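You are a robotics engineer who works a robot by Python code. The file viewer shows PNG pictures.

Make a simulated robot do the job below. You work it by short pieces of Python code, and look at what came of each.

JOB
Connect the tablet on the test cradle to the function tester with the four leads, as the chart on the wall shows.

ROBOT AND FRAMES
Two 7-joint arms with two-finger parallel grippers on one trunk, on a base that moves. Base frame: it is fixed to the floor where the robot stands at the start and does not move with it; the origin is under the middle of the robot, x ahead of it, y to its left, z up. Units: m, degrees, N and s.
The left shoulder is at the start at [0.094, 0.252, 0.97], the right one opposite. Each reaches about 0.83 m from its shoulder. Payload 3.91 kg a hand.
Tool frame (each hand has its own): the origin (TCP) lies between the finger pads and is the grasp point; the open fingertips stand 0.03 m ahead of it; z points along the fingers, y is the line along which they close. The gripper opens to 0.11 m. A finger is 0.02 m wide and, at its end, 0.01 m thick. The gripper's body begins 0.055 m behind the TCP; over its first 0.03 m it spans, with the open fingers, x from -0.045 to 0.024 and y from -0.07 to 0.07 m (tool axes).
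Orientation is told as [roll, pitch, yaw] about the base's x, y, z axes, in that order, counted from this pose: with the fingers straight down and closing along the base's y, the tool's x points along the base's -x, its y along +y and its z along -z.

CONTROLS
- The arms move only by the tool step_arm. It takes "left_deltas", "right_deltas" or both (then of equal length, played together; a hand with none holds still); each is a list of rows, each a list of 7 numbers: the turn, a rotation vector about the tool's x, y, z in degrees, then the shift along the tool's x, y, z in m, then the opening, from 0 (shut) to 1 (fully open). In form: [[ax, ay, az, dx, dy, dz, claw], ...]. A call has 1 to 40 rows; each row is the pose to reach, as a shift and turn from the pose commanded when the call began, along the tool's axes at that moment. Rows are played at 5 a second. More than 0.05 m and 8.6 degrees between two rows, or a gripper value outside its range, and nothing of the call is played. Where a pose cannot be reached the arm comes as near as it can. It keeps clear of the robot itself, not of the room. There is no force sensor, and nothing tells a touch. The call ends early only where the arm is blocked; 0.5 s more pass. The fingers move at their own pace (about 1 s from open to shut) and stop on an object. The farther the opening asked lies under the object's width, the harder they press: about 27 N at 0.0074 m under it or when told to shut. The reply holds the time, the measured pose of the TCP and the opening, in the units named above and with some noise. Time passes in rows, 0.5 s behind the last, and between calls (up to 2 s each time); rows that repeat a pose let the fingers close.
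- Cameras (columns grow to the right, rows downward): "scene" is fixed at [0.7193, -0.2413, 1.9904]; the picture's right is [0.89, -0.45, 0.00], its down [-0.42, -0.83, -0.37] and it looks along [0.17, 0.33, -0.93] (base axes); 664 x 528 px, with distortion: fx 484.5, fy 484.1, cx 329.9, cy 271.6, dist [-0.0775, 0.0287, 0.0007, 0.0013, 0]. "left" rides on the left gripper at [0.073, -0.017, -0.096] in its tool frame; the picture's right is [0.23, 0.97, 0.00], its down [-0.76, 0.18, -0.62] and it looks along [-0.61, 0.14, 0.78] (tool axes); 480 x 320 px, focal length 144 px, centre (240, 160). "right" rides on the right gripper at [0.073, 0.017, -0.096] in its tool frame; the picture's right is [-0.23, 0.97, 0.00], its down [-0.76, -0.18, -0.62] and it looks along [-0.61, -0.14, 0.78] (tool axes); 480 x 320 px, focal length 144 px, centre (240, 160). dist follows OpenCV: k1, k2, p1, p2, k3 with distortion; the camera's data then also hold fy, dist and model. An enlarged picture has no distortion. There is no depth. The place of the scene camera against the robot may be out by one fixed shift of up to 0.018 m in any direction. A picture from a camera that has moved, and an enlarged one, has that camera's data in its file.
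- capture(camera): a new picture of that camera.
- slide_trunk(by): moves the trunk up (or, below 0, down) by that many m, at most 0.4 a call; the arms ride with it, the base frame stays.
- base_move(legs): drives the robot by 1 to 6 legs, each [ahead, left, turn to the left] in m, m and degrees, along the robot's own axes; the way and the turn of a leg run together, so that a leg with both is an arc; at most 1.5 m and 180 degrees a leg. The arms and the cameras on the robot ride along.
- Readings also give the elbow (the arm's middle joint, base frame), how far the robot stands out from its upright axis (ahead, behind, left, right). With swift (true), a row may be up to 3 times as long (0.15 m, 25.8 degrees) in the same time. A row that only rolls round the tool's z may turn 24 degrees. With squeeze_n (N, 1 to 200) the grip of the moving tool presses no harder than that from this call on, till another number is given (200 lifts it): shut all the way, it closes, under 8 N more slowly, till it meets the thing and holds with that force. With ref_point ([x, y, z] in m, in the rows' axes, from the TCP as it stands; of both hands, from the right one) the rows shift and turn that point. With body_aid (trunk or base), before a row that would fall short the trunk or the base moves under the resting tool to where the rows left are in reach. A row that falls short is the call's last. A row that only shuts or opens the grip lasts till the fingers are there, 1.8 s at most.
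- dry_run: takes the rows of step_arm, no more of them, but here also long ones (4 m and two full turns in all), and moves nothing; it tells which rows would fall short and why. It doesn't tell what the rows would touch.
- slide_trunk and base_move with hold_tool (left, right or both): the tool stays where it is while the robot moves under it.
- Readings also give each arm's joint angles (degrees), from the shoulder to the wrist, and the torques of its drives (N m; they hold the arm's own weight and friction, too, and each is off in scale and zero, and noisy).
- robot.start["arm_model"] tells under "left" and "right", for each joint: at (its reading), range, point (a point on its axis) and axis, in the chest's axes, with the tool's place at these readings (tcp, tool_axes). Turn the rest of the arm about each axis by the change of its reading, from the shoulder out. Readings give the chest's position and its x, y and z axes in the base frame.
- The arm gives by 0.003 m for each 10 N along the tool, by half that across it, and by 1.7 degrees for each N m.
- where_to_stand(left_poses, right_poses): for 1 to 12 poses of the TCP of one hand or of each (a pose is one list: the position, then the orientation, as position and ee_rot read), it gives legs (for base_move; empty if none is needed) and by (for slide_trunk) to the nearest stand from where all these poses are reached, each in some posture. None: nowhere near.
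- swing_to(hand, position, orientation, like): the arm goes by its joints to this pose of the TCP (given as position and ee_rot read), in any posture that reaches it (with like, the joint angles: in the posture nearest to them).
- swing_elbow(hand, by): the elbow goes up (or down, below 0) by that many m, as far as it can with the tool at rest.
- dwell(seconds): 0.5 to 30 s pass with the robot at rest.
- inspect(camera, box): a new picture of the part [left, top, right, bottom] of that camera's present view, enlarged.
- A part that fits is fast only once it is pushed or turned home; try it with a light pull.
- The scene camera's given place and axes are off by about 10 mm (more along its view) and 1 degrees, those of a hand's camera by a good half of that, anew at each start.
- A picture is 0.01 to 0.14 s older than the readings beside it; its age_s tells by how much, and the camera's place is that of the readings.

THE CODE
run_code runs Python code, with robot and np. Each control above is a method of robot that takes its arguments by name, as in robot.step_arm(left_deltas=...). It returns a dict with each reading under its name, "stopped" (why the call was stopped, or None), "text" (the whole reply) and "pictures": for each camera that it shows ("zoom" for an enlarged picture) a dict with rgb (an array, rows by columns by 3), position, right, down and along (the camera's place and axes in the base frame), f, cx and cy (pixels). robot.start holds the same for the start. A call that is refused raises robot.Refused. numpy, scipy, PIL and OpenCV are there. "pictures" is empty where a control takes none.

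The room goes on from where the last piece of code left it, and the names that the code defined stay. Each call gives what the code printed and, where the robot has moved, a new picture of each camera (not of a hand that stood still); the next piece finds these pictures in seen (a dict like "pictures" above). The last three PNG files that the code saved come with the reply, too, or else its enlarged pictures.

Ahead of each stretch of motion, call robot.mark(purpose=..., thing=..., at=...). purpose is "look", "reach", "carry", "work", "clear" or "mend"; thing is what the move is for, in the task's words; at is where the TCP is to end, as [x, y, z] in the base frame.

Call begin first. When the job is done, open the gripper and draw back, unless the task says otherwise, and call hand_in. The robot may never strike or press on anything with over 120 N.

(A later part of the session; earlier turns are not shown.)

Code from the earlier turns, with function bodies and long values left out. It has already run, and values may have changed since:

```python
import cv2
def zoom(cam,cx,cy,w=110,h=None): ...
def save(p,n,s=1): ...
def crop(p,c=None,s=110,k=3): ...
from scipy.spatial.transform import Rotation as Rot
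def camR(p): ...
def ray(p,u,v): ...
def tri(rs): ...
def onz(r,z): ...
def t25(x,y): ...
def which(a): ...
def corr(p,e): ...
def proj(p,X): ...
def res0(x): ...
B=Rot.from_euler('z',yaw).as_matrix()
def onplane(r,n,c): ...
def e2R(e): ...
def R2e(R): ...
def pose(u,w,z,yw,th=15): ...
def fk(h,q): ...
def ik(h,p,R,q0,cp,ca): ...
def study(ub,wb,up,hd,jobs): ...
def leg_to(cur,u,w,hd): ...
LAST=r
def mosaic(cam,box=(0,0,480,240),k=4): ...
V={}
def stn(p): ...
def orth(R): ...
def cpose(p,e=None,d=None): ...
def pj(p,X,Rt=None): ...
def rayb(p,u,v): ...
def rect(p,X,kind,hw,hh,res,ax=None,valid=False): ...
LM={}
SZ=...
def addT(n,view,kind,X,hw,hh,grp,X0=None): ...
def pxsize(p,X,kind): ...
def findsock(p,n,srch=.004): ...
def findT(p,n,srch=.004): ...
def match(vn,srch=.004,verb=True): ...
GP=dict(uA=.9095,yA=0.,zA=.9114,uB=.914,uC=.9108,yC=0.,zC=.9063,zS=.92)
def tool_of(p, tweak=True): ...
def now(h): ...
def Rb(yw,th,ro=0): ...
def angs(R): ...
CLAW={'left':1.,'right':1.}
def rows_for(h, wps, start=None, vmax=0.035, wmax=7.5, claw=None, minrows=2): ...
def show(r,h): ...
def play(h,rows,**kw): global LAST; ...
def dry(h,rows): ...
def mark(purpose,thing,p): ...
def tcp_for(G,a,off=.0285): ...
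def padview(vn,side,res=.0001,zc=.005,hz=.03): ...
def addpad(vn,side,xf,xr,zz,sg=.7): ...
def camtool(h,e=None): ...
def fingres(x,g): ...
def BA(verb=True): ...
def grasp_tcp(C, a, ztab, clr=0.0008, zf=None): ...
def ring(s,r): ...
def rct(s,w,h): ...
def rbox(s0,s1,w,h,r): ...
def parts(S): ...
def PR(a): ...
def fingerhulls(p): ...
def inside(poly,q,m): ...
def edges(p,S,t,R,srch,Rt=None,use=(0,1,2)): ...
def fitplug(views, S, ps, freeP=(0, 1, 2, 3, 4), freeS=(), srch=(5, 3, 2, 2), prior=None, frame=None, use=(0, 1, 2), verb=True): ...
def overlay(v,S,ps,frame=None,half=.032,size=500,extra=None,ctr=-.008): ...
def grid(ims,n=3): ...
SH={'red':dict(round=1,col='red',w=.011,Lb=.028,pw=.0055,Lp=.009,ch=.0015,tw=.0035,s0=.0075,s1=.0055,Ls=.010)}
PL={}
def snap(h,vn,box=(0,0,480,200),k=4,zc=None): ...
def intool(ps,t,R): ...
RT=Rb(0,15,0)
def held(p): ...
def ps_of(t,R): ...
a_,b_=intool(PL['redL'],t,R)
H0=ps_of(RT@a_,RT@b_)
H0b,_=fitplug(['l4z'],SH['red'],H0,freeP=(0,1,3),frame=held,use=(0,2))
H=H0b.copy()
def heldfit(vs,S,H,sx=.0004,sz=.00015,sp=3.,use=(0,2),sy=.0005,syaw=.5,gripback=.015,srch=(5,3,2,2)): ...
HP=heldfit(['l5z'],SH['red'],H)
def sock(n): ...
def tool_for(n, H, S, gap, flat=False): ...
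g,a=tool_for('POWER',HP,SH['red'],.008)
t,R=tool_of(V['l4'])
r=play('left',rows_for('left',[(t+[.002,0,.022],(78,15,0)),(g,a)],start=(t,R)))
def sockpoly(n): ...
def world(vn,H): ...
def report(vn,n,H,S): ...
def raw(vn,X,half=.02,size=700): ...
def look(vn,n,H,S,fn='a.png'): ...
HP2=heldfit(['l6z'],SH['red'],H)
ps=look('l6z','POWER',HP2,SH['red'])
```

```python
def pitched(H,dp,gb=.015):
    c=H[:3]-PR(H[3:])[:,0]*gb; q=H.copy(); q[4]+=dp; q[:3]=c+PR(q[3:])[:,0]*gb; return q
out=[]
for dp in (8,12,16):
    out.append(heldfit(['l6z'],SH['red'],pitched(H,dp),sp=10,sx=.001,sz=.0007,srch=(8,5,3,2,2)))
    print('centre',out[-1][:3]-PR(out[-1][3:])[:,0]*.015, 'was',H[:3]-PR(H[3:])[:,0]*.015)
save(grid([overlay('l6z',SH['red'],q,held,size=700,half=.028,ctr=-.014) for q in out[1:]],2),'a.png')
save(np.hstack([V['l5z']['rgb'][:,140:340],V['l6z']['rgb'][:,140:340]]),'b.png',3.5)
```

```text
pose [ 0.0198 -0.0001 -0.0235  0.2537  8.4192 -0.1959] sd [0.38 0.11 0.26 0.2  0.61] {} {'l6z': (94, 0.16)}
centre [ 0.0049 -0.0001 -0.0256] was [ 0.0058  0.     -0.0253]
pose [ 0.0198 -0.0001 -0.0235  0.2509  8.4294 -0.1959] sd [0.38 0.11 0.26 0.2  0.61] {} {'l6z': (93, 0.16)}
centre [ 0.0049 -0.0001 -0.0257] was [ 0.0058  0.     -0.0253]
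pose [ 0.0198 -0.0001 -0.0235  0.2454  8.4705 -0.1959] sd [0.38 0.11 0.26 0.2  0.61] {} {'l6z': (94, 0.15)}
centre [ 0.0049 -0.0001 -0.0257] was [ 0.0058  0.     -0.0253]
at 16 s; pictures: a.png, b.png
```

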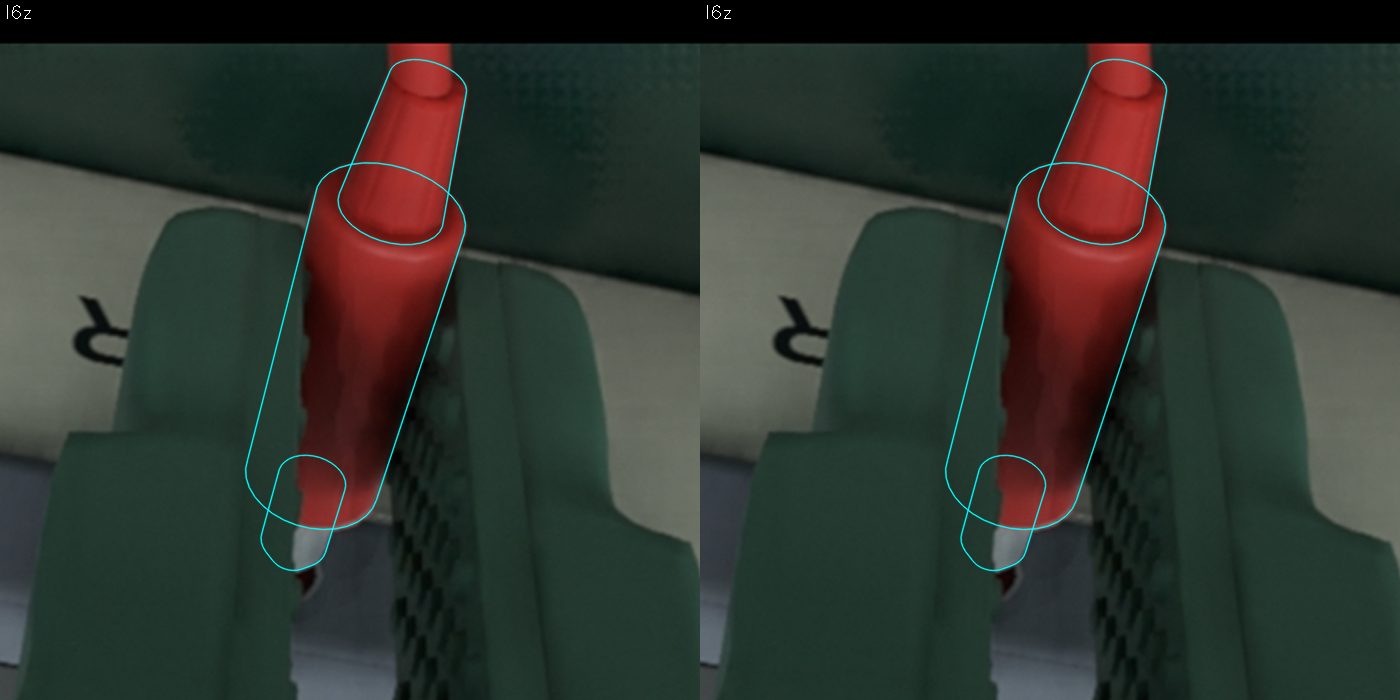

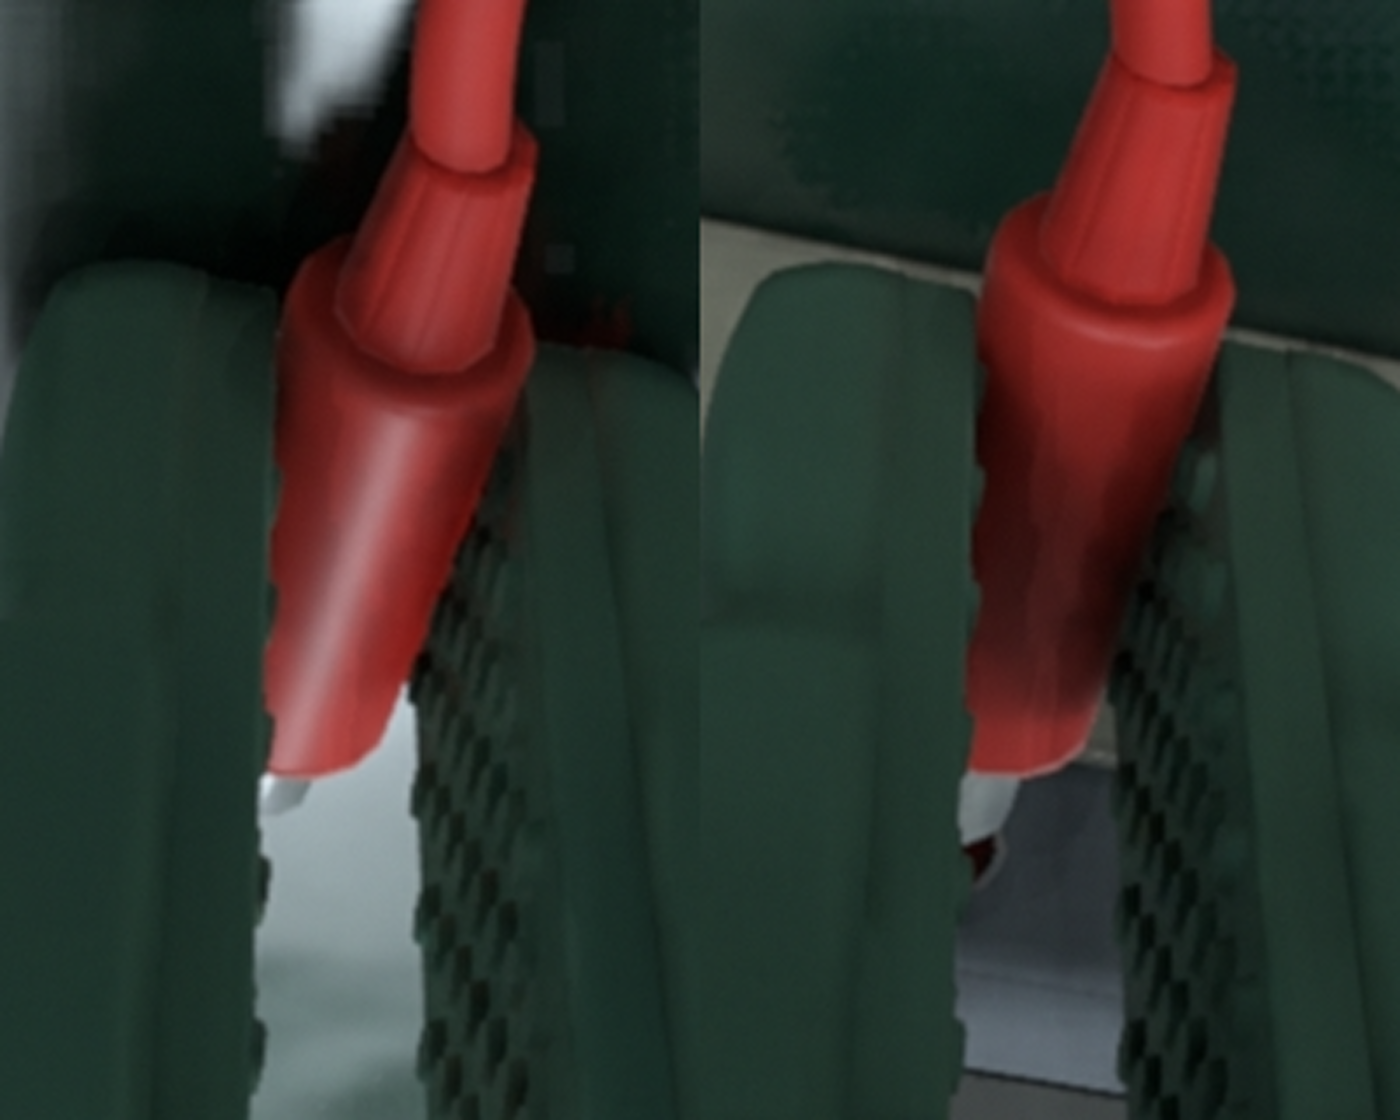

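```python
def hz_(h,vn,c=(240,150)):
    V[vn]=zoom(h,*c,80); V[vn].update(cam=h,gap=LAST[h+'_finger_gap']); return V[vn]
hz_('left','l7z'); print(V['l7z']['position'],V['l6z']['position'],V['l7z']['age_s'],V['l6z']['age_s'])
HP2=heldfit(['l7z'],SH['red'],out[1],sp=10,sx=.001,sz=.0007,srch=(5,3,2,2))
def pivot(H1,H2):
    R1,R2=PR(H1[3:])[np.ix_([0,2],[0,2])],PR(H2[3:])[np.ix_([0,2],[0,2])]; D=R2@np.linalg.inv(R1)
    return np.linalg.solve(np.eye(2)-D,H2[[0,2]]-D@H1[[0,2]])
print('pivot',pivot(HP,HP2),pivot(H,HP2))
```

```text
[0.707  0.315  1.0133] [0.707  0.315  1.0133] 0.028 0.028
pose [ 0.0196 -0.0001 -0.0234  0.2957  8.2217 -0.1959] sd [0.38 0.11 0.26 0.19 0.6 ] {} {'l7z': (94, 0.11)}
pivot [ 0.0079 -0.0336] [ 0.0071 -0.0317]
at 16 s; pictures: 184_zoom.png
```

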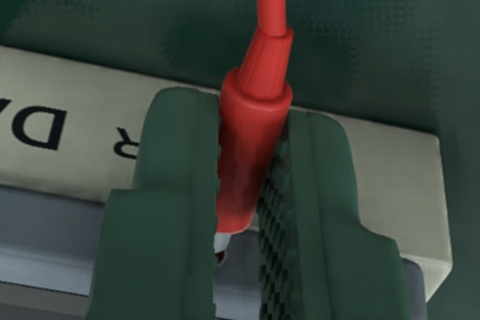

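```python
match('s1'); BA(0)
S=dict(SH['red']); t,R=tool_of(V['l4']); a_,b_=intool(PL['redL'],t,R)
vs=['redL','R1','l1','l2','l3z','l4z']
PL['redL'],S=fitplug(vs,S,PL['redL'],freeS=('w','Lb','s0','s1','Ls'),use=(0,2),srch=(3,2,2))
a_,b_=intool(PL['redL'],t,R); H0=ps_of(RT@a_,RT@b_); print('before closing',H0)
HP=heldfit(['l5z'],S,H,sp=10,sx=.01,sz=.01,sy=.001)
HP=heldfit(['l5z'],S,np.r_[H0[0],0,H0[2],0,H0[4],0],sp=3,sx=.0002,sz=.0002,sy=.001)
h2=out[1].copy(); h2[1]=HP[1]; h2[3]=HP[3]
Ha=heldfit(['l6z'],S,h2,sp=10,sx=.01,sz=.01,sy=.00003,syaw=.15)
Hb=heldfit(['l6z'],S,h2,sp=10,sx=.01,sz=.01,sy=.001,syaw=1)
Hc=pitched(HP,8,.0045); Hc=heldfit(['l6z'],S,Hc,sp=10,sx=.0001,sz=.0001,sy=.001,syaw=1,gripback=.0045)
save(grid([overlay('s1',S,world('l6z',q),half=.008,ctr=-.036,size=500) for q in (out[1],Ha,Hc)]+[raw('s1',world('l6z',Hc)[:3]-[.036,0,.004],.008,500)]+[overlay('l6z',S,q,held,half=.026,ctr=-.014,size=500) for q in (Ha,Hc)]),'a.png')
```

```text
s1 ['DATA', 'VIDEO', 'SOUND', 'lab2', 'lab3', 'lab4', 'lab5', 'lab6', 'bar1', 'bar2', 'bar3', 'bar4', 'bar0', 'txt0', 'txt1', 'txt2', 'txt3']
pose [ 0.8418  0.0362  0.8673 90.0928  0.0015  0.    ] sd [0.02 0.09 0.08 0.06 0.24] {'w': np.float64(10.73), 'Lb': np.float64(27.15), 's0': np.float64(7.52), 's1': np.float64(5.26), 'Ls': np.float64(10.67)} {'redL': (99, 0.1), 'R1': (90, 0.37), 'l1': (78, 0.17), 'l2': (99, 0.31), 'l3z': (200, 0.2), 'l4z': (217, 0.25)}
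before closing [ 0.0203 -0.0004 -0.0247  0.1791 -0.3416 -0.1915]
pose [ 0.0189 -0.0004 -0.0232  0.0512 -0.5968 -0.1959] sd [0.77 0.16 0.54 0.19 0.74] {} {'l5z': (74, 0.16)}
pose [ 0.0203 -0.0001 -0.0243 -0.1376  0.9233  0.    ] sd [0.15 0.1  0.14 0.18 0.35] {} {'l5z': (74, 0.19)}
pose [ 0.0201 -0.0001 -0.0236 -0.0433  9.8091 -0.1959] sd [0.2  0.04 0.14 0.13 0.45] {} {'l6z': (96, 0.14)}
pose [ 0.0192 -0.0001 -0.0231  0.3491  8.0475 -0.1959] sd [0.52 0.12 0.35 0.21 0.81] {} {'l6z': (95, 0.14)}
pose [ 0.0202 -0.     -0.0236  0.0001  9.9932  0.    ] sd [0.08 0.1  0.09 0.2  0.47] {} {'l6z': (95, 0.14)}
at 16 s; pictures: a.png
```

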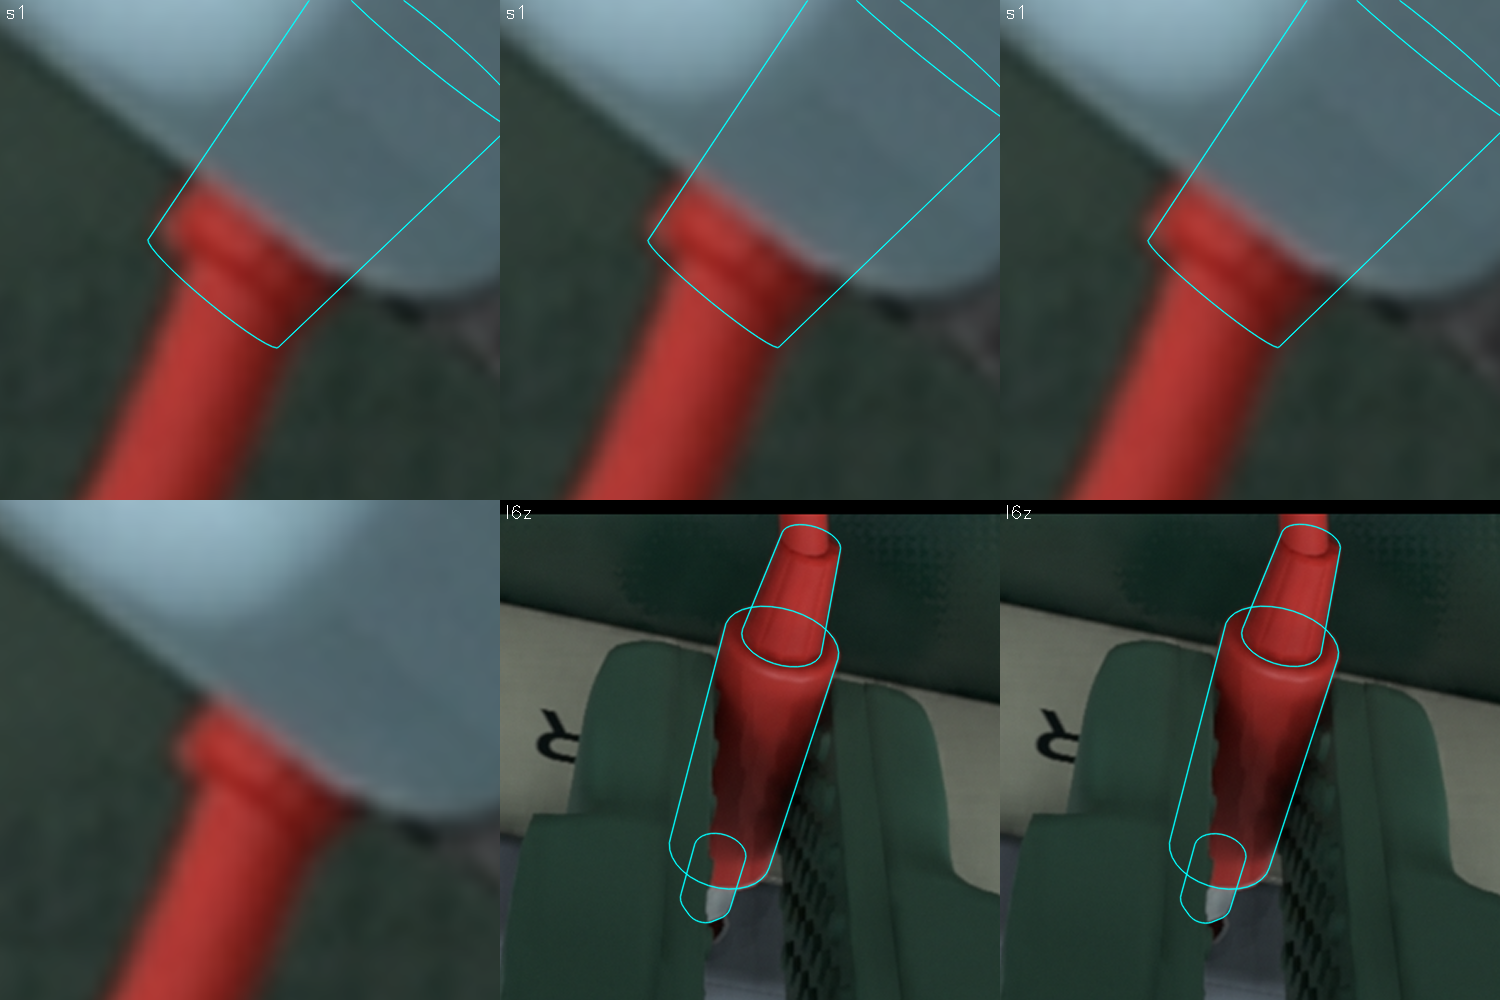

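```python
SH['red']=S; HP=(Ha+Hc)/2
report('l6z','POWER',HP,S)
g,a=tool_for('POWER',HP,S,.003); print(g,a)
r=play('left',rows_for('left',[(g,a)],start=tool_of(V['l6']),wmax=4,vmax=.008))
snap('left','l8',box=(0,90,360,200),zc=(240,150)); BA(1)
V['s2']=zoom('scene',250,205,110); V['s2']['cam']='scene'
H2=heldfit(['l8z'],S,HP,sp=10,sx=.00015,sz=.00015,sy=.0005,syaw=.5,gripback=.0045,srch=(9,5,3,2,2))
ps=look('l8z','POWER',H2,S)
```

```text
tip - socket (mm; along, left, up) [-7.65 -0.32  4.07] yaw/pitch/roll [ 0.37  9.16 -0.46]
[0.8768 0.0227 0.9384] [0.303  5.0989 0.0037]
t 17.8 stopped None gap 0.0098 q [-46.4, 133.1, 49.0, 77.7, 107.5, -63.8, 26.7] tau [19.6, 2.49, 6.67, -2.97, -0.07, 0.01, -0.01] chest [0.4167, -0.191, 1.1741]
 cam-derived [0.8771 0.0216 0.9382] [0.1693 5.0034 0.1472]  reading [0.8759 0.0217 0.939 ]
l8 ['DATA', 'VIDEO', 'SOUND', 'lab2', 'lab3', 'lab4', 'lab5', 'lab6', 'lab7', 'bar4', 'bar5', 'bar6', 'bar7', 'txt0', 'txt1', 'txt2', 'txt3']
cost 152.5 dof 431 stations rms [0.39 0.5  0.52 0.44 0.52 0.55] fing 0.5
scene [-12.49  -7.34  15.25 -18.98  14.16   5.08] +- [1.24 1.47 1.36 1.16 1.04 0.86]
left [ 0.24 -7.45  0.29 -0.81 -1.63  5.92] +- [0.15 0.96 0.92 0.71 0.77 0.73]
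right [ 2.05  3.38 -1.36 -9.51 -2.3  -4.21] +- [0.2  0.95 0.98 1.07 0.89 0.76]
{'uA': (0.90505, 0.28), 'yA': (0.00481, 0.97), 'zA': (0.91168, 1.32), 'uB': (0.90943, 0.29), 'uC': (0.90665, 0.47), 'yC': (0.00454, 0.97), 'zC': (0.91181, 1.33), 'zS': (0.92183, 1.32), 'dl': (0.00105, 0.21), 'zf': (0.02801, 1.58), 'hwf': (0.00976, 0.08)}
{'l4': (6, 0.13, 0.3), 'l6': (19, 0.09, 0.3), 's1': (17, 0.16, 0.3), 'l8': (17, 0.05, 0.1)}
pose [ 0.0201 -0.0001 -0.0237  0.0177  9.5939 -0.0979] sd [0.12 0.09 0.11 0.19 0.49] {} {'l8z': (96, 0.14)}
tip - socket (mm; along, left, up) [-3.24 -0.7  -0.46] yaw/pitch/roll [-0.09 -0.41  0.05]
at 18 s; pictures: scene, left, a.png
```

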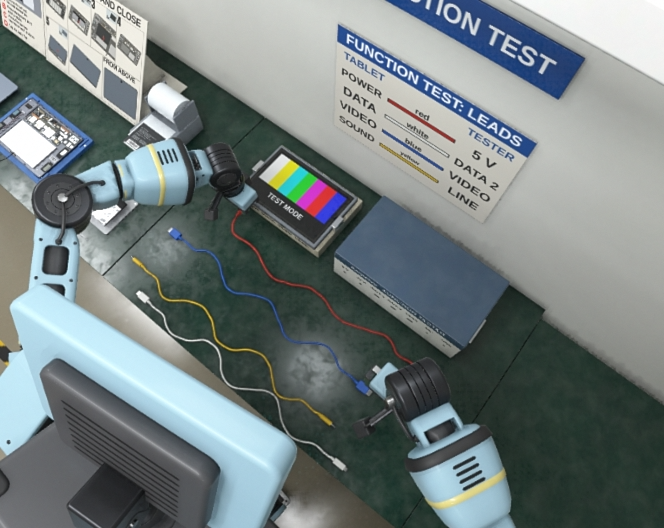

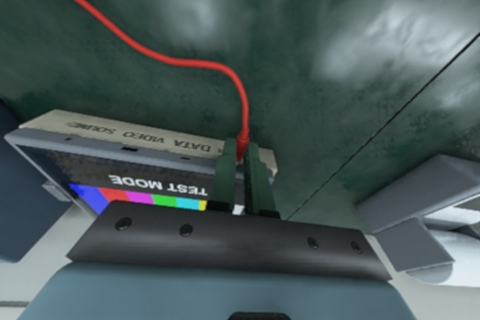

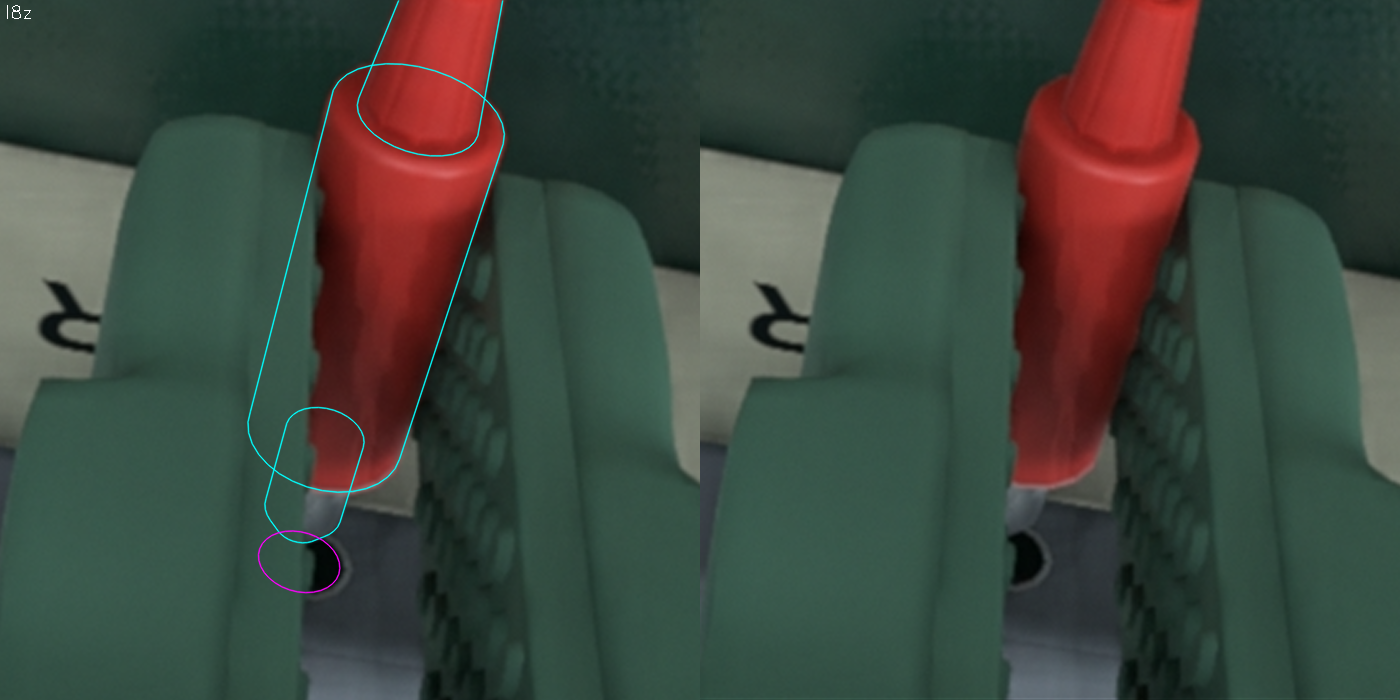

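```python
def force(h,r1,r0):
    q=np.array(r1[h+'_joint angles']); p,R,_=fk(h,q); J=np.zeros((6,7))
    for i in range(7):
        q2=q.copy(); q2[i]+=.01; p2,R2,_=fk(h,q2); J[:3,i]=(p2-p)/np.radians(.01)
    ca=B.T@np.array(r1['chest axes']).T; d=np.array(r1[h+'_joint torques'])-np.array(r0[h+'_joint torques'])
    return np.linalg.lstsq((ca@J[:3]).T,d,rcond=None)[0]
def shifts(vn,ds,claw,rot=None):
    # rows from offsets given in bench axes (m)
    t,R=tool_of(V[vn]); rv=np.zeros(3) if rot is None else np.degrees(Rot.from_matrix(R.T@rot@R).as_rotvec())
    return [[float(x) for x in np.r_[rv,R.T@np.array(d),claw]] for d in ds]
def tiperr(vn,n,H,S):
    ps=world(vn,H); X,yw=sock(n); return (ps[:3]+PR(ps[3:])[:,0]*S['Lp']-X)@PR([yw,0,0])
HP=H2; e=tiperr('l8z','POWER',HP,S); Fs=PR([sock('POWER')[1],0,0]); r0=LAST
mark('work','press the red plug into the tablet POWER socket',tool_for('POWER',HP,S,-S['Lp'])[0])
r=play('left',shifts('l8',[Fs@(np.array([d,0,0])-e) for d in (-.002,-.0005,.001,.0025,.004)],0))
print('force',force('left',r,r0))
snap('left','l9',box=(0,90,360,200),zc=(240,150)); BA(0)
H2=heldfit(['l9z'],S,HP,sp=10,sx=.0003,sz=.00015,gripback=.0045,srch=(7,5,3,2,2))
ps=look('l9z','POWER',H2,S)
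```

```text
t 19.1 stopped None gap 0.0098 q [-47.2, 134.0, 49.5, 75.4, 108.5, -64.4, 25.1] tau [19.35, 2.31, 6.32, -5.35, -0.66, 0.38, -0.05] chest [0.4162, -0.1917, 1.175]
 cam-derived [0.8826 0.0223 0.9378] [-0.0456  4.7963  0.0391]  reading [0.8821 0.023  0.9386]
force [ 6.8643  2.5751 -3.0621]
l9 ['DATA', 'VIDEO', 'SOUND', 'lab2', 'lab3', 'lab4', 'lab5', 'lab6', 'lab7', 'bar3', 'bar4', 'bar5', 'bar6', 'bar7', 'txt0', 'txt1', 'txt2', 'txt3']
pose [ 0.02    0.     -0.0235  0.0844 11.694  -0.0979] sd [0.17 0.1  0.12 0.23 0.69] {} {'l9z': (99, 0.15)}
tip - socket (mm; along, left, up) [2.06 0.2  0.3 ] yaw/pitch/roll [-0.18  1.47 -0.08]
at 19 s; pictures: scene, left, a.png
```

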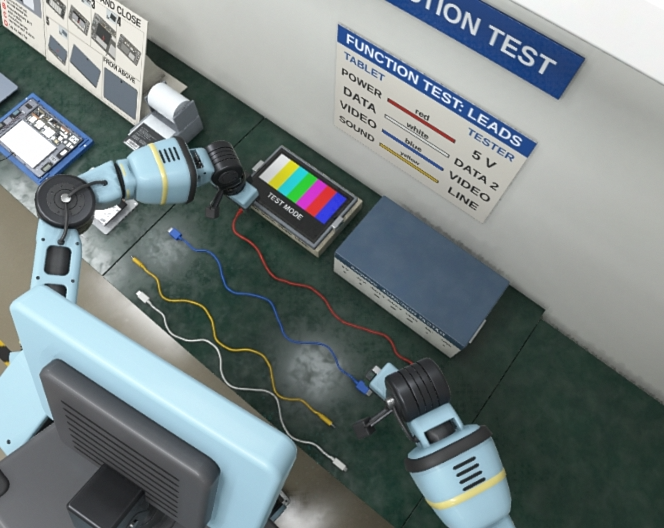

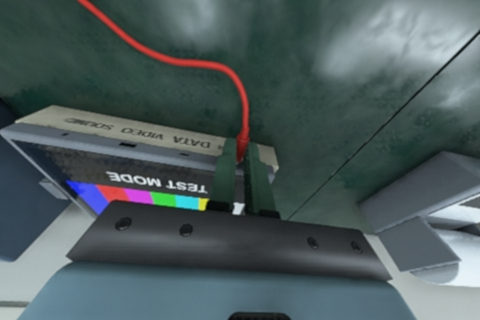

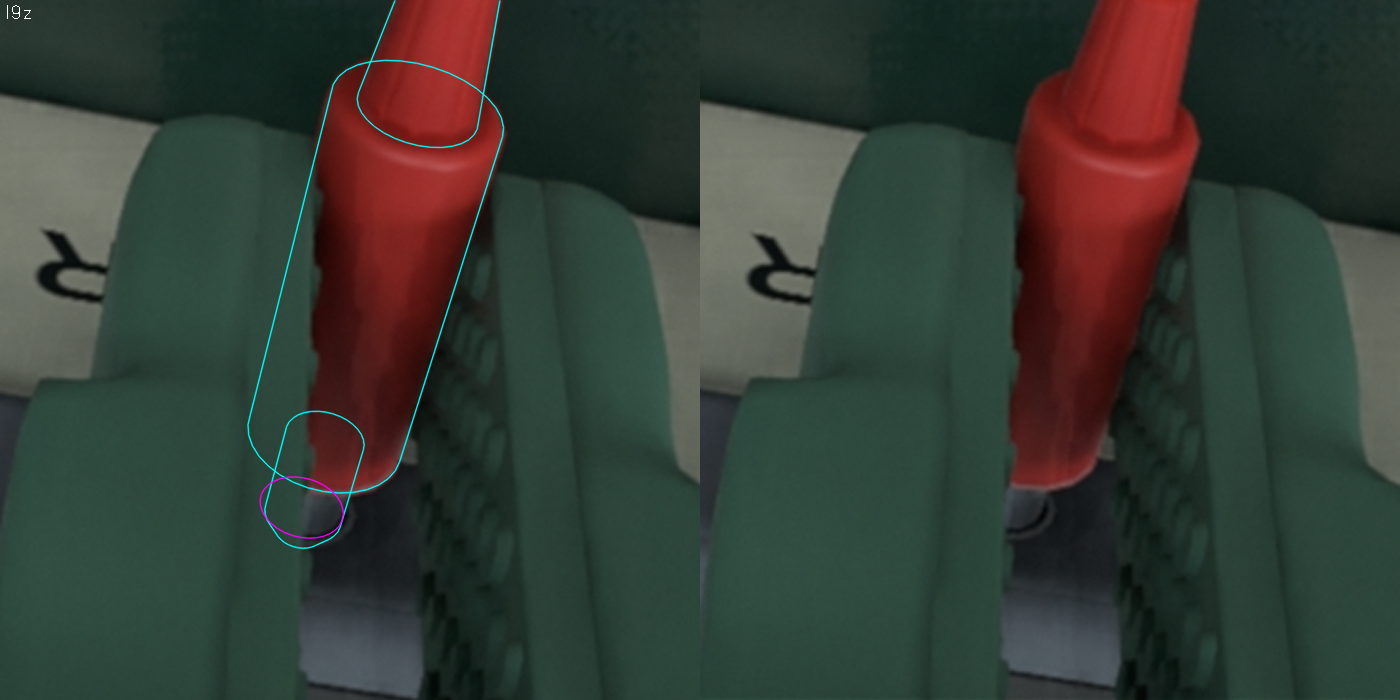

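```python
HP=H2
r=play('left',shifts('l9',[Fs@np.array([d,0,0]) for d in (.0013,.0026,.004)],0))
print('force',force('left',r,r0))
snap('left','l10',box=(0,90,360,200),zc=(240,150)); BA(0)
H2=heldfit(['l10z'],S,HP,sp=10,sx=.0005,sz=.00015,gripback=.0045,srch=(7,5,3,2,2))
ps=look('l10z','POWER',H2,S)
```

```text
t 19.9 stopped None gap 0.0098 q [-47.7, 134.7, 49.7, 74.1, 109.1, -64.9, 24.5] tau [20.73, 3.47, 7.11, -5.42, -0.89, 1.51, -0.01] chest [0.4145, -0.1922, 1.1745]
 cam-derived [0.8844 0.0225 0.9378] [0.041  4.3674 0.2241]  reading [0.8843 0.0232 0.9399]
force [10.6096  1.0726 -2.628 ]
l10 ['DATA', 'VIDEO', 'SOUND', 'lab2', 'lab3', 'lab4', 'lab5', 'lab6', 'lab7', 'bar3', 'bar4', 'bar5', 'bar6', 'bar7', 'txt0', 'txt1', 'txt2', 'txt3']
pose [ 0.0199  0.     -0.0235  0.0218 11.2884 -0.0979] sd [0.19 0.1  0.12 0.22 0.64] {} {'l10z': (99, 0.17)}
tip - socket (mm; along, left, up) [3.98 0.16 0.37] yaw/pitch/roll [-0.13  0.65  0.04]
at 20 s; pictures: scene, a.png
```

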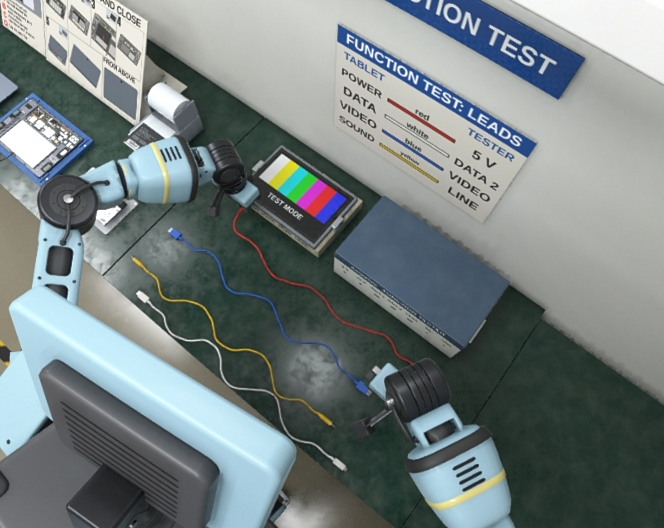

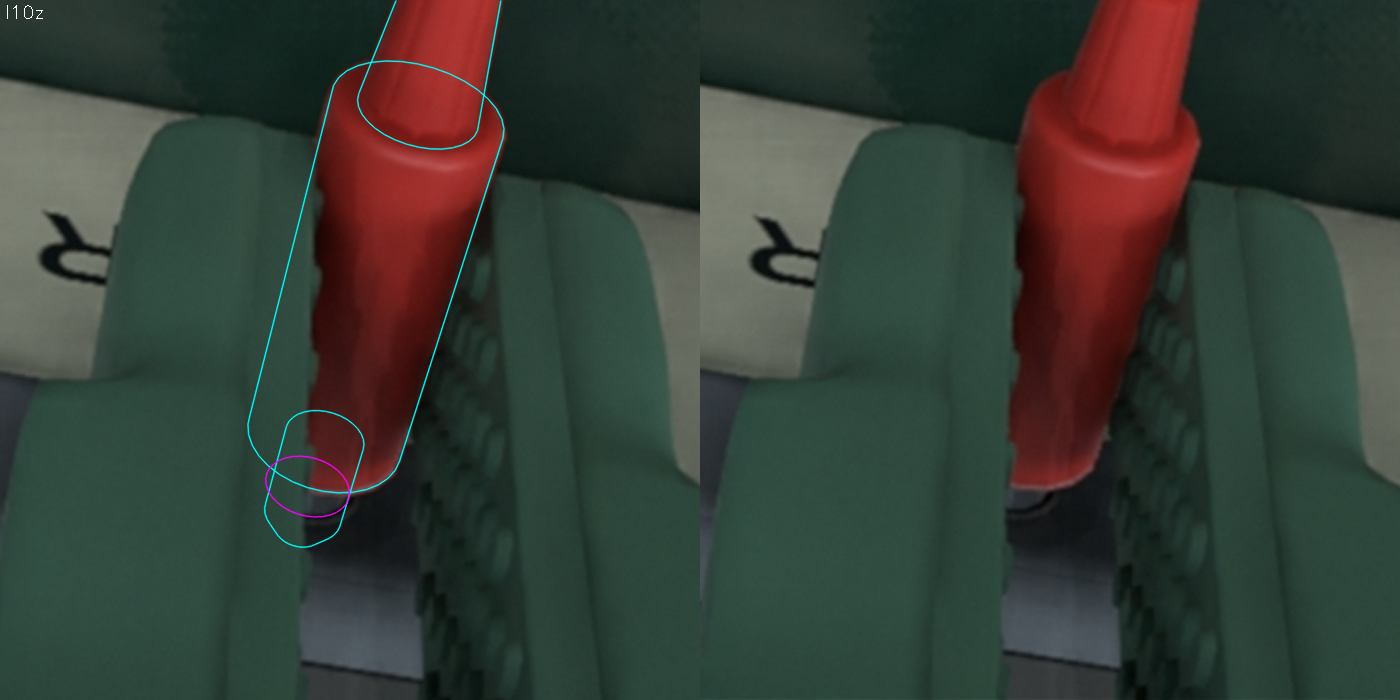

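```python
HP=H2
r=play('left',shifts('l10',[Fs@np.array([d,0,0]) for d in (.0018,.0036,.0054,.007)],0))
print('force',force('left',r,r0))
snap('left','l11',box=(0,90,360,200),zc=(240,150)); BA(0)
H2=heldfit(['l11z'],S,HP,sp=10,sx=.0005,sz=.00015,gripback=.0045,srch=(7,5,3,2,2))
ps=look('l11z','POWER',H2,S)
```

```text
t 20.9 stopped None gap 0.0098 q [-48.5, 135.7, 50.1, 71.8, 110.0, -65.5, 23.3] tau [23.27, 3.56, 8.27, -7.12, -1.26, 2.33, -0.08] chest [0.4141, -0.1922, 1.1744]
 cam-derived [0.8896 0.0235 0.9379] [0.0655 3.9549 0.1165]  reading [0.8899 0.0227 0.9386]
force [15.3562  2.3364  0.0907]
l11 ['DATA', 'VIDEO', 'SOUND', 'lab2', 'lab3', 'lab4', 'lab5', 'lab6', 'lab7', 'bar3', 'bar4', 'bar5', 'bar6', 'bar7', 'txt0', 'txt1', 'txt2', 'txt3']
pose [ 0.0198 -0.0001 -0.0234 -0.0294 11.2761 -0.0979] sd [0.19 0.09 0.12 0.2  0.62] {} {'l11z': (99, 0.15)}
tip - socket (mm; along, left, up) [9.06 0.09 0.43] yaw/pitch/roll [-0.22  0.26  0.01]
at 21 s; pictures: scene, left, a.png
```

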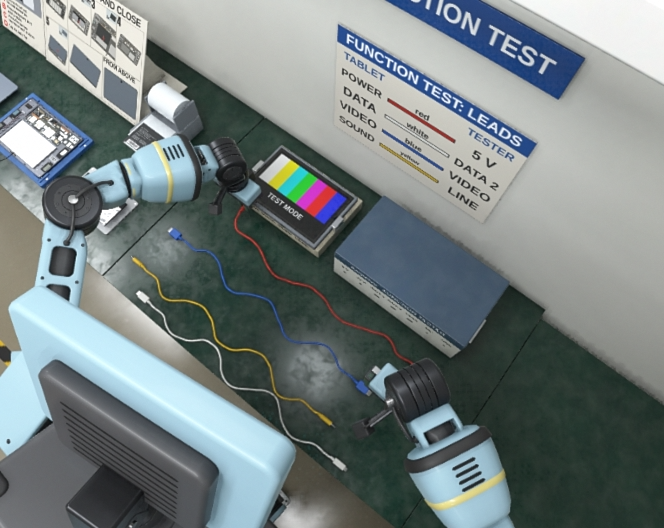

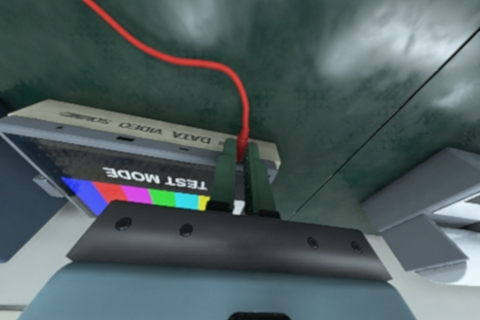

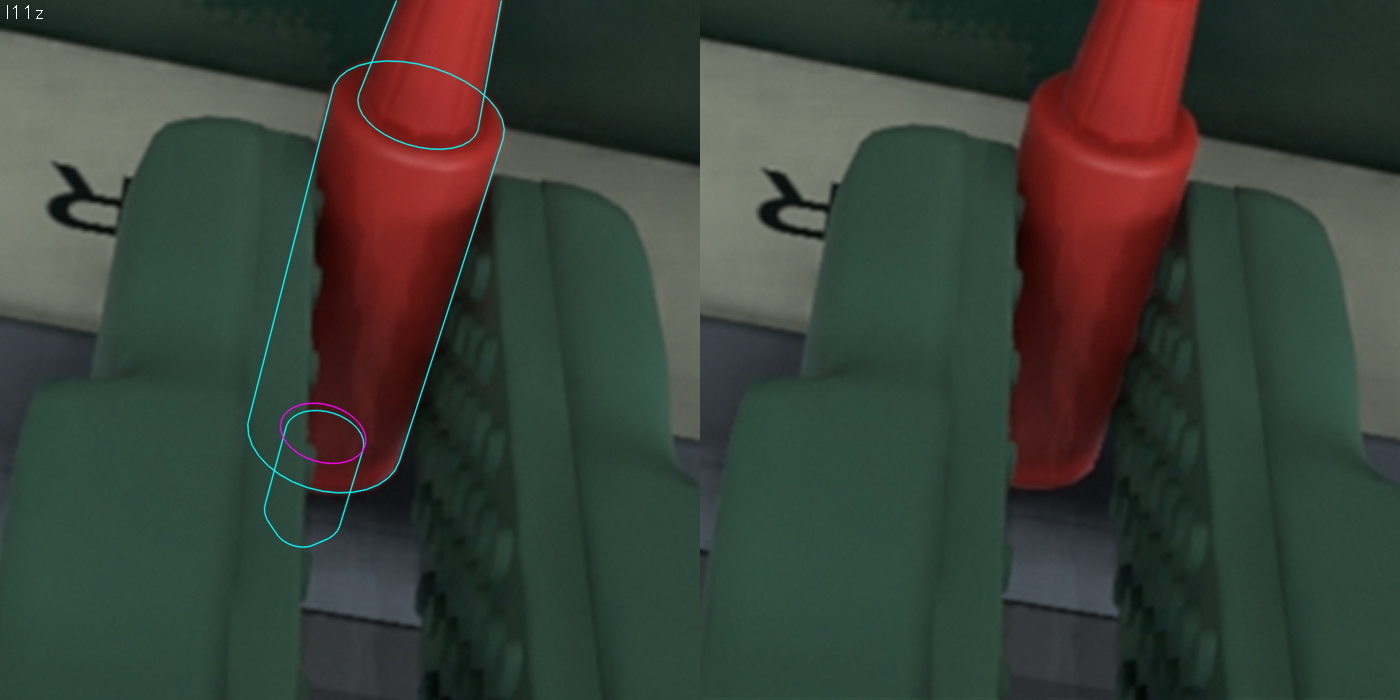

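```python
HP=H2
def check(h,vn,n,HP,S,gb=.0045,box=None,sx=.0005,sz=.00015,use=(0,2)):
    snap(h,vn,box=box or ((0,90,360,200) if h=='left' else (120,90,480,200)),zc=(240,150)); BA(0)
    H2=heldfit([vn+'z'],S,HP,sp=10,sx=sx,sz=sz,gripback=gb,srch=(7,5,3,2,2),use=use); return H2
r=play('left',shifts('l11',[Fs@np.array([d,0,0]) for d in (.0015,)],0)); print('force',force('left',r,r0))
H2=check('left','l12','POWER',HP,S); report('l12z','POWER',H2,S)
mark('work','light pull on the red plug in the tablet',tool_of(V['l12'])[0])
r=play('left',shifts('l12',[Fs@np.array([d,0,0]) for d in (-.003,-.006,-.0085)],0)); print('force',force('left',r,r0))
H2=check('left','l13','POWER',HP,S); ps=look('l13z','POWER',H2,S)
```

```text
t 21.4 stopped None gap 0.0098 q [-48.7, 136.2, 50.2, 71.1, 110.3, -66.0, 23.1] tau [23.74, 4.53, 9.36, -7.43, -1.39, 3.54, -0.09] chest [0.4146, -0.191, 1.1754]
 cam-derived [0.8893 0.0229 0.9381] [0.2115 3.6962 0.1427]  reading [0.8901 0.0226 0.9387]
force [20.5385  0.8663 -1.1629]
l12 ['DATA', 'VIDEO', 'SOUND', 'lab2', 'lab3', 'lab4', 'lab5', 'lab6', 'lab7', 'bar3', 'bar4', 'bar5', 'bar6', 'bar7', 'txt0', 'txt1', 'txt2', 'txt3']
pose [ 0.0199 -0.     -0.0234 -0.0809 11.5656 -0.0979] sd [0.19 0.09 0.12 0.21 0.68] {} {'l12z': (100, 0.15)}
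tip - socket (mm; along, left, up) [9.12 0.09 0.33] yaw/pitch/roll [-0.16  0.27  0.07]
t 22.9 stopped None gap 0.0098 q [-47.6, 134.6, 49.6, 74.2, 108.7, -64.0, 24.6] tau [18.83, 1.27, 4.88, -3.03, -0.16, -0.88, 0.01] chest [0.4165, -0.1913, 1.1755]
 cam-derived [0.8885 0.0226 0.9377] [0.0331 5.3206 0.0268]  reading [0.8874 0.0224 0.9383]
force [-3.5033  2.4822 -0.1926]
l13 ['DATA', 'VIDEO', 'SOUND', 'lab2', 'lab3', 'lab4', 'lab5', 'lab6', 'lab7', 'bar2', 'bar3', 'bar4', 'bar5', 'bar6', 'bar7', 'txt0', 'txt1', 'txt2', 'txt3']
pose [ 0.0201 -0.     -0.0233 -0.1146 11.8713 -0.0979] sd [0.19 0.09 0.12 0.22 0.71] {} {'l13z': (99, 0.15)}
tip - socket (mm; along, left, up) [9.18 0.09 0.47] yaw/pitch/roll [-0.33  2.17 -0.08]
at 23 s; pictures: scene, a.png
```

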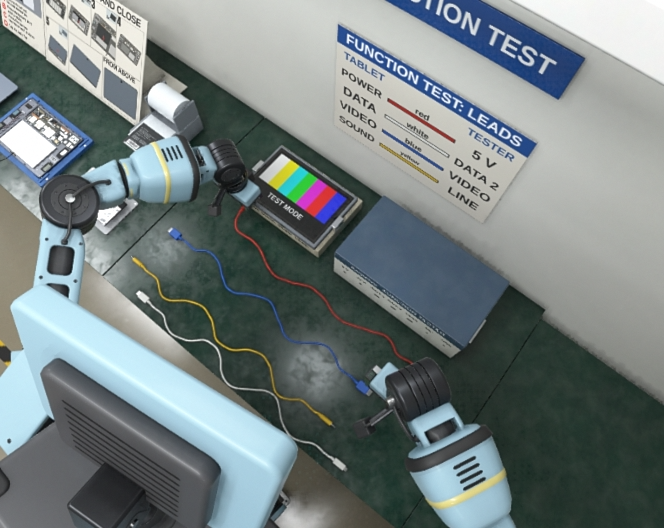

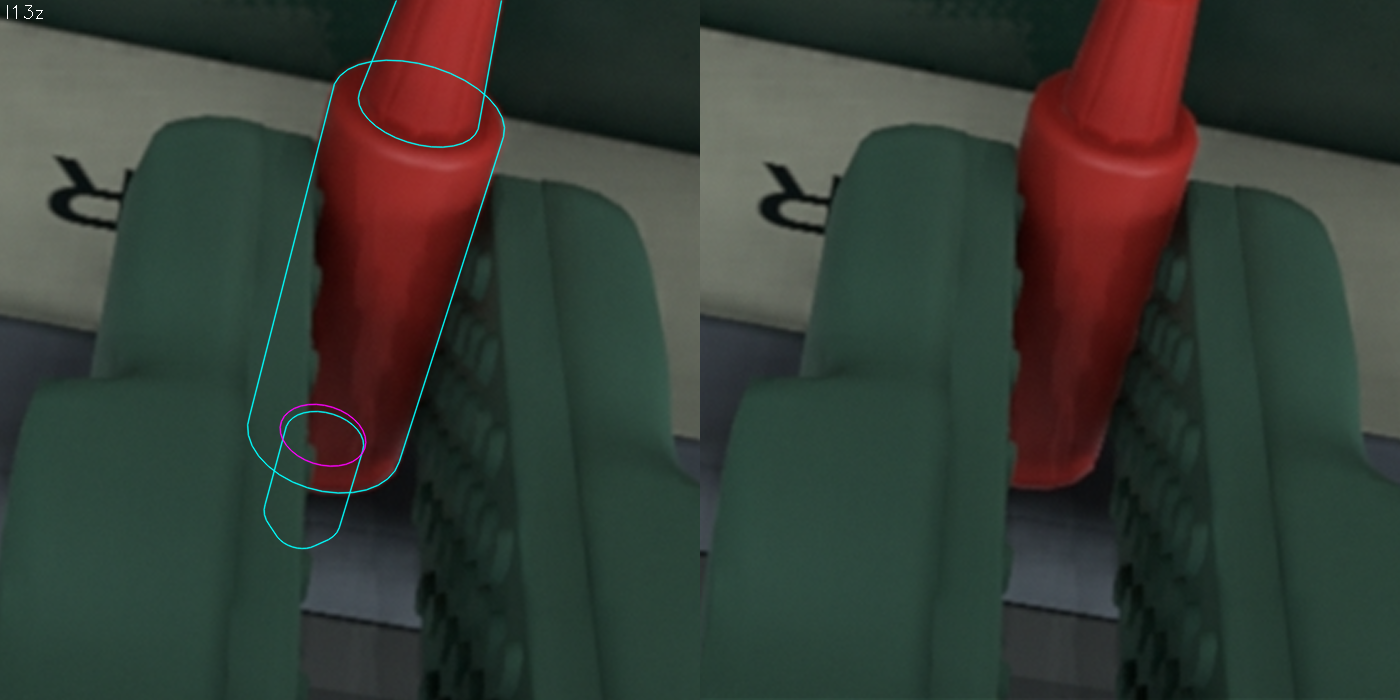

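```python
def release(h,vn,wps,claw=.3,**kw):
    t,R=tool_of(V[vn]); c0=CLAW[h]; CLAW[h]=claw
    rows=[[0,0,0,0,0,0,claw]]*2+rows_for(h,[(t+[-.004,0,.025],tuple(angs(R)))]+wps,start=(t,R),**kw)
    return play(h,rows)
p=np.array([.775,.07,1.05]); mark('clear','red plug in the tablet',p)
r=release('left','l13',[(p,(0,5,0))])
snap('left','l14',box=(0,40,480,200)); BA(1); save(V['l14'],'a.png',.8)
V['s3']=zoom('scene',250,205,110); V['s3']['cam']='scene'; save(V['s3'],'b.png',1.6)
```

```text
t 25.4 stopped None gap 0.0335 q [-23.1, 112.7, 47.1, 100.4, 101.9, -81.3, 30.3] tau [12.45, 8.35, 7.76, -2.94, 0.08, -0.16, -0.07] chest [0.4155, -0.1924, 1.1765]
 cam-derived [0.7733 0.0723 1.0492] [0.0714 5.15   0.3744]  reading [0.7737 0.0716 1.0489]
l14 ['DATA', 'VIDEO', 'SOUND', '5V', 'lab2', 'lab3', 'lab4', 'lab5', 'lab6', 'lab7', 't5', 'bar2', 'bar3', 'bar4', 'bar5', 'bar6', 'bar7', 'txt0', 'txt1', 'txt2', 'txt3']
cost 196.4 dof 655 stations rms [0.43 0.48 0.48 0.45 0.44 0.77] fing 0.5
scene [-12.04  -7.32  15.32 -19.04  13.76   5.09] +- [1.18 1.37 1.34 1.08 0.99 0.8 ]
left [ 0.26 -7.31  0.22 -0.72 -1.8   5.53] +- [0.14 0.9  0.88 0.64 0.67 0.65]
right [ 2.03  3.48 -1.35 -9.39 -2.27 -4.35] +- [0.19 0.89 0.94 1.05 0.85 0.73]
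{'uA': (0.90503, 0.26), 'yA': (0.00478, 0.88), 'zA': (0.91149, 1.24), 'uB': (0.9094, 0.26), 'uC': (0.90664, 0.43), 'yC': (0.00456, 0.9), 'zC': (0.91164, 1.24), 'zS': (0.92168, 1.24), 'dl': (0.00102, 0.2), 'zf': (0.02783, 1.48), 'hwf': (0.00976, 0.08)}
{'l11': (18, 0.05, 0.1), 'l12': (18, 0.04, 0.1), 'l13': (19, 0.06, 0.1), 'l14': (21, 0.12, 0.4)}
at 25 s; pictures: scene, left, a.png, b.png
```

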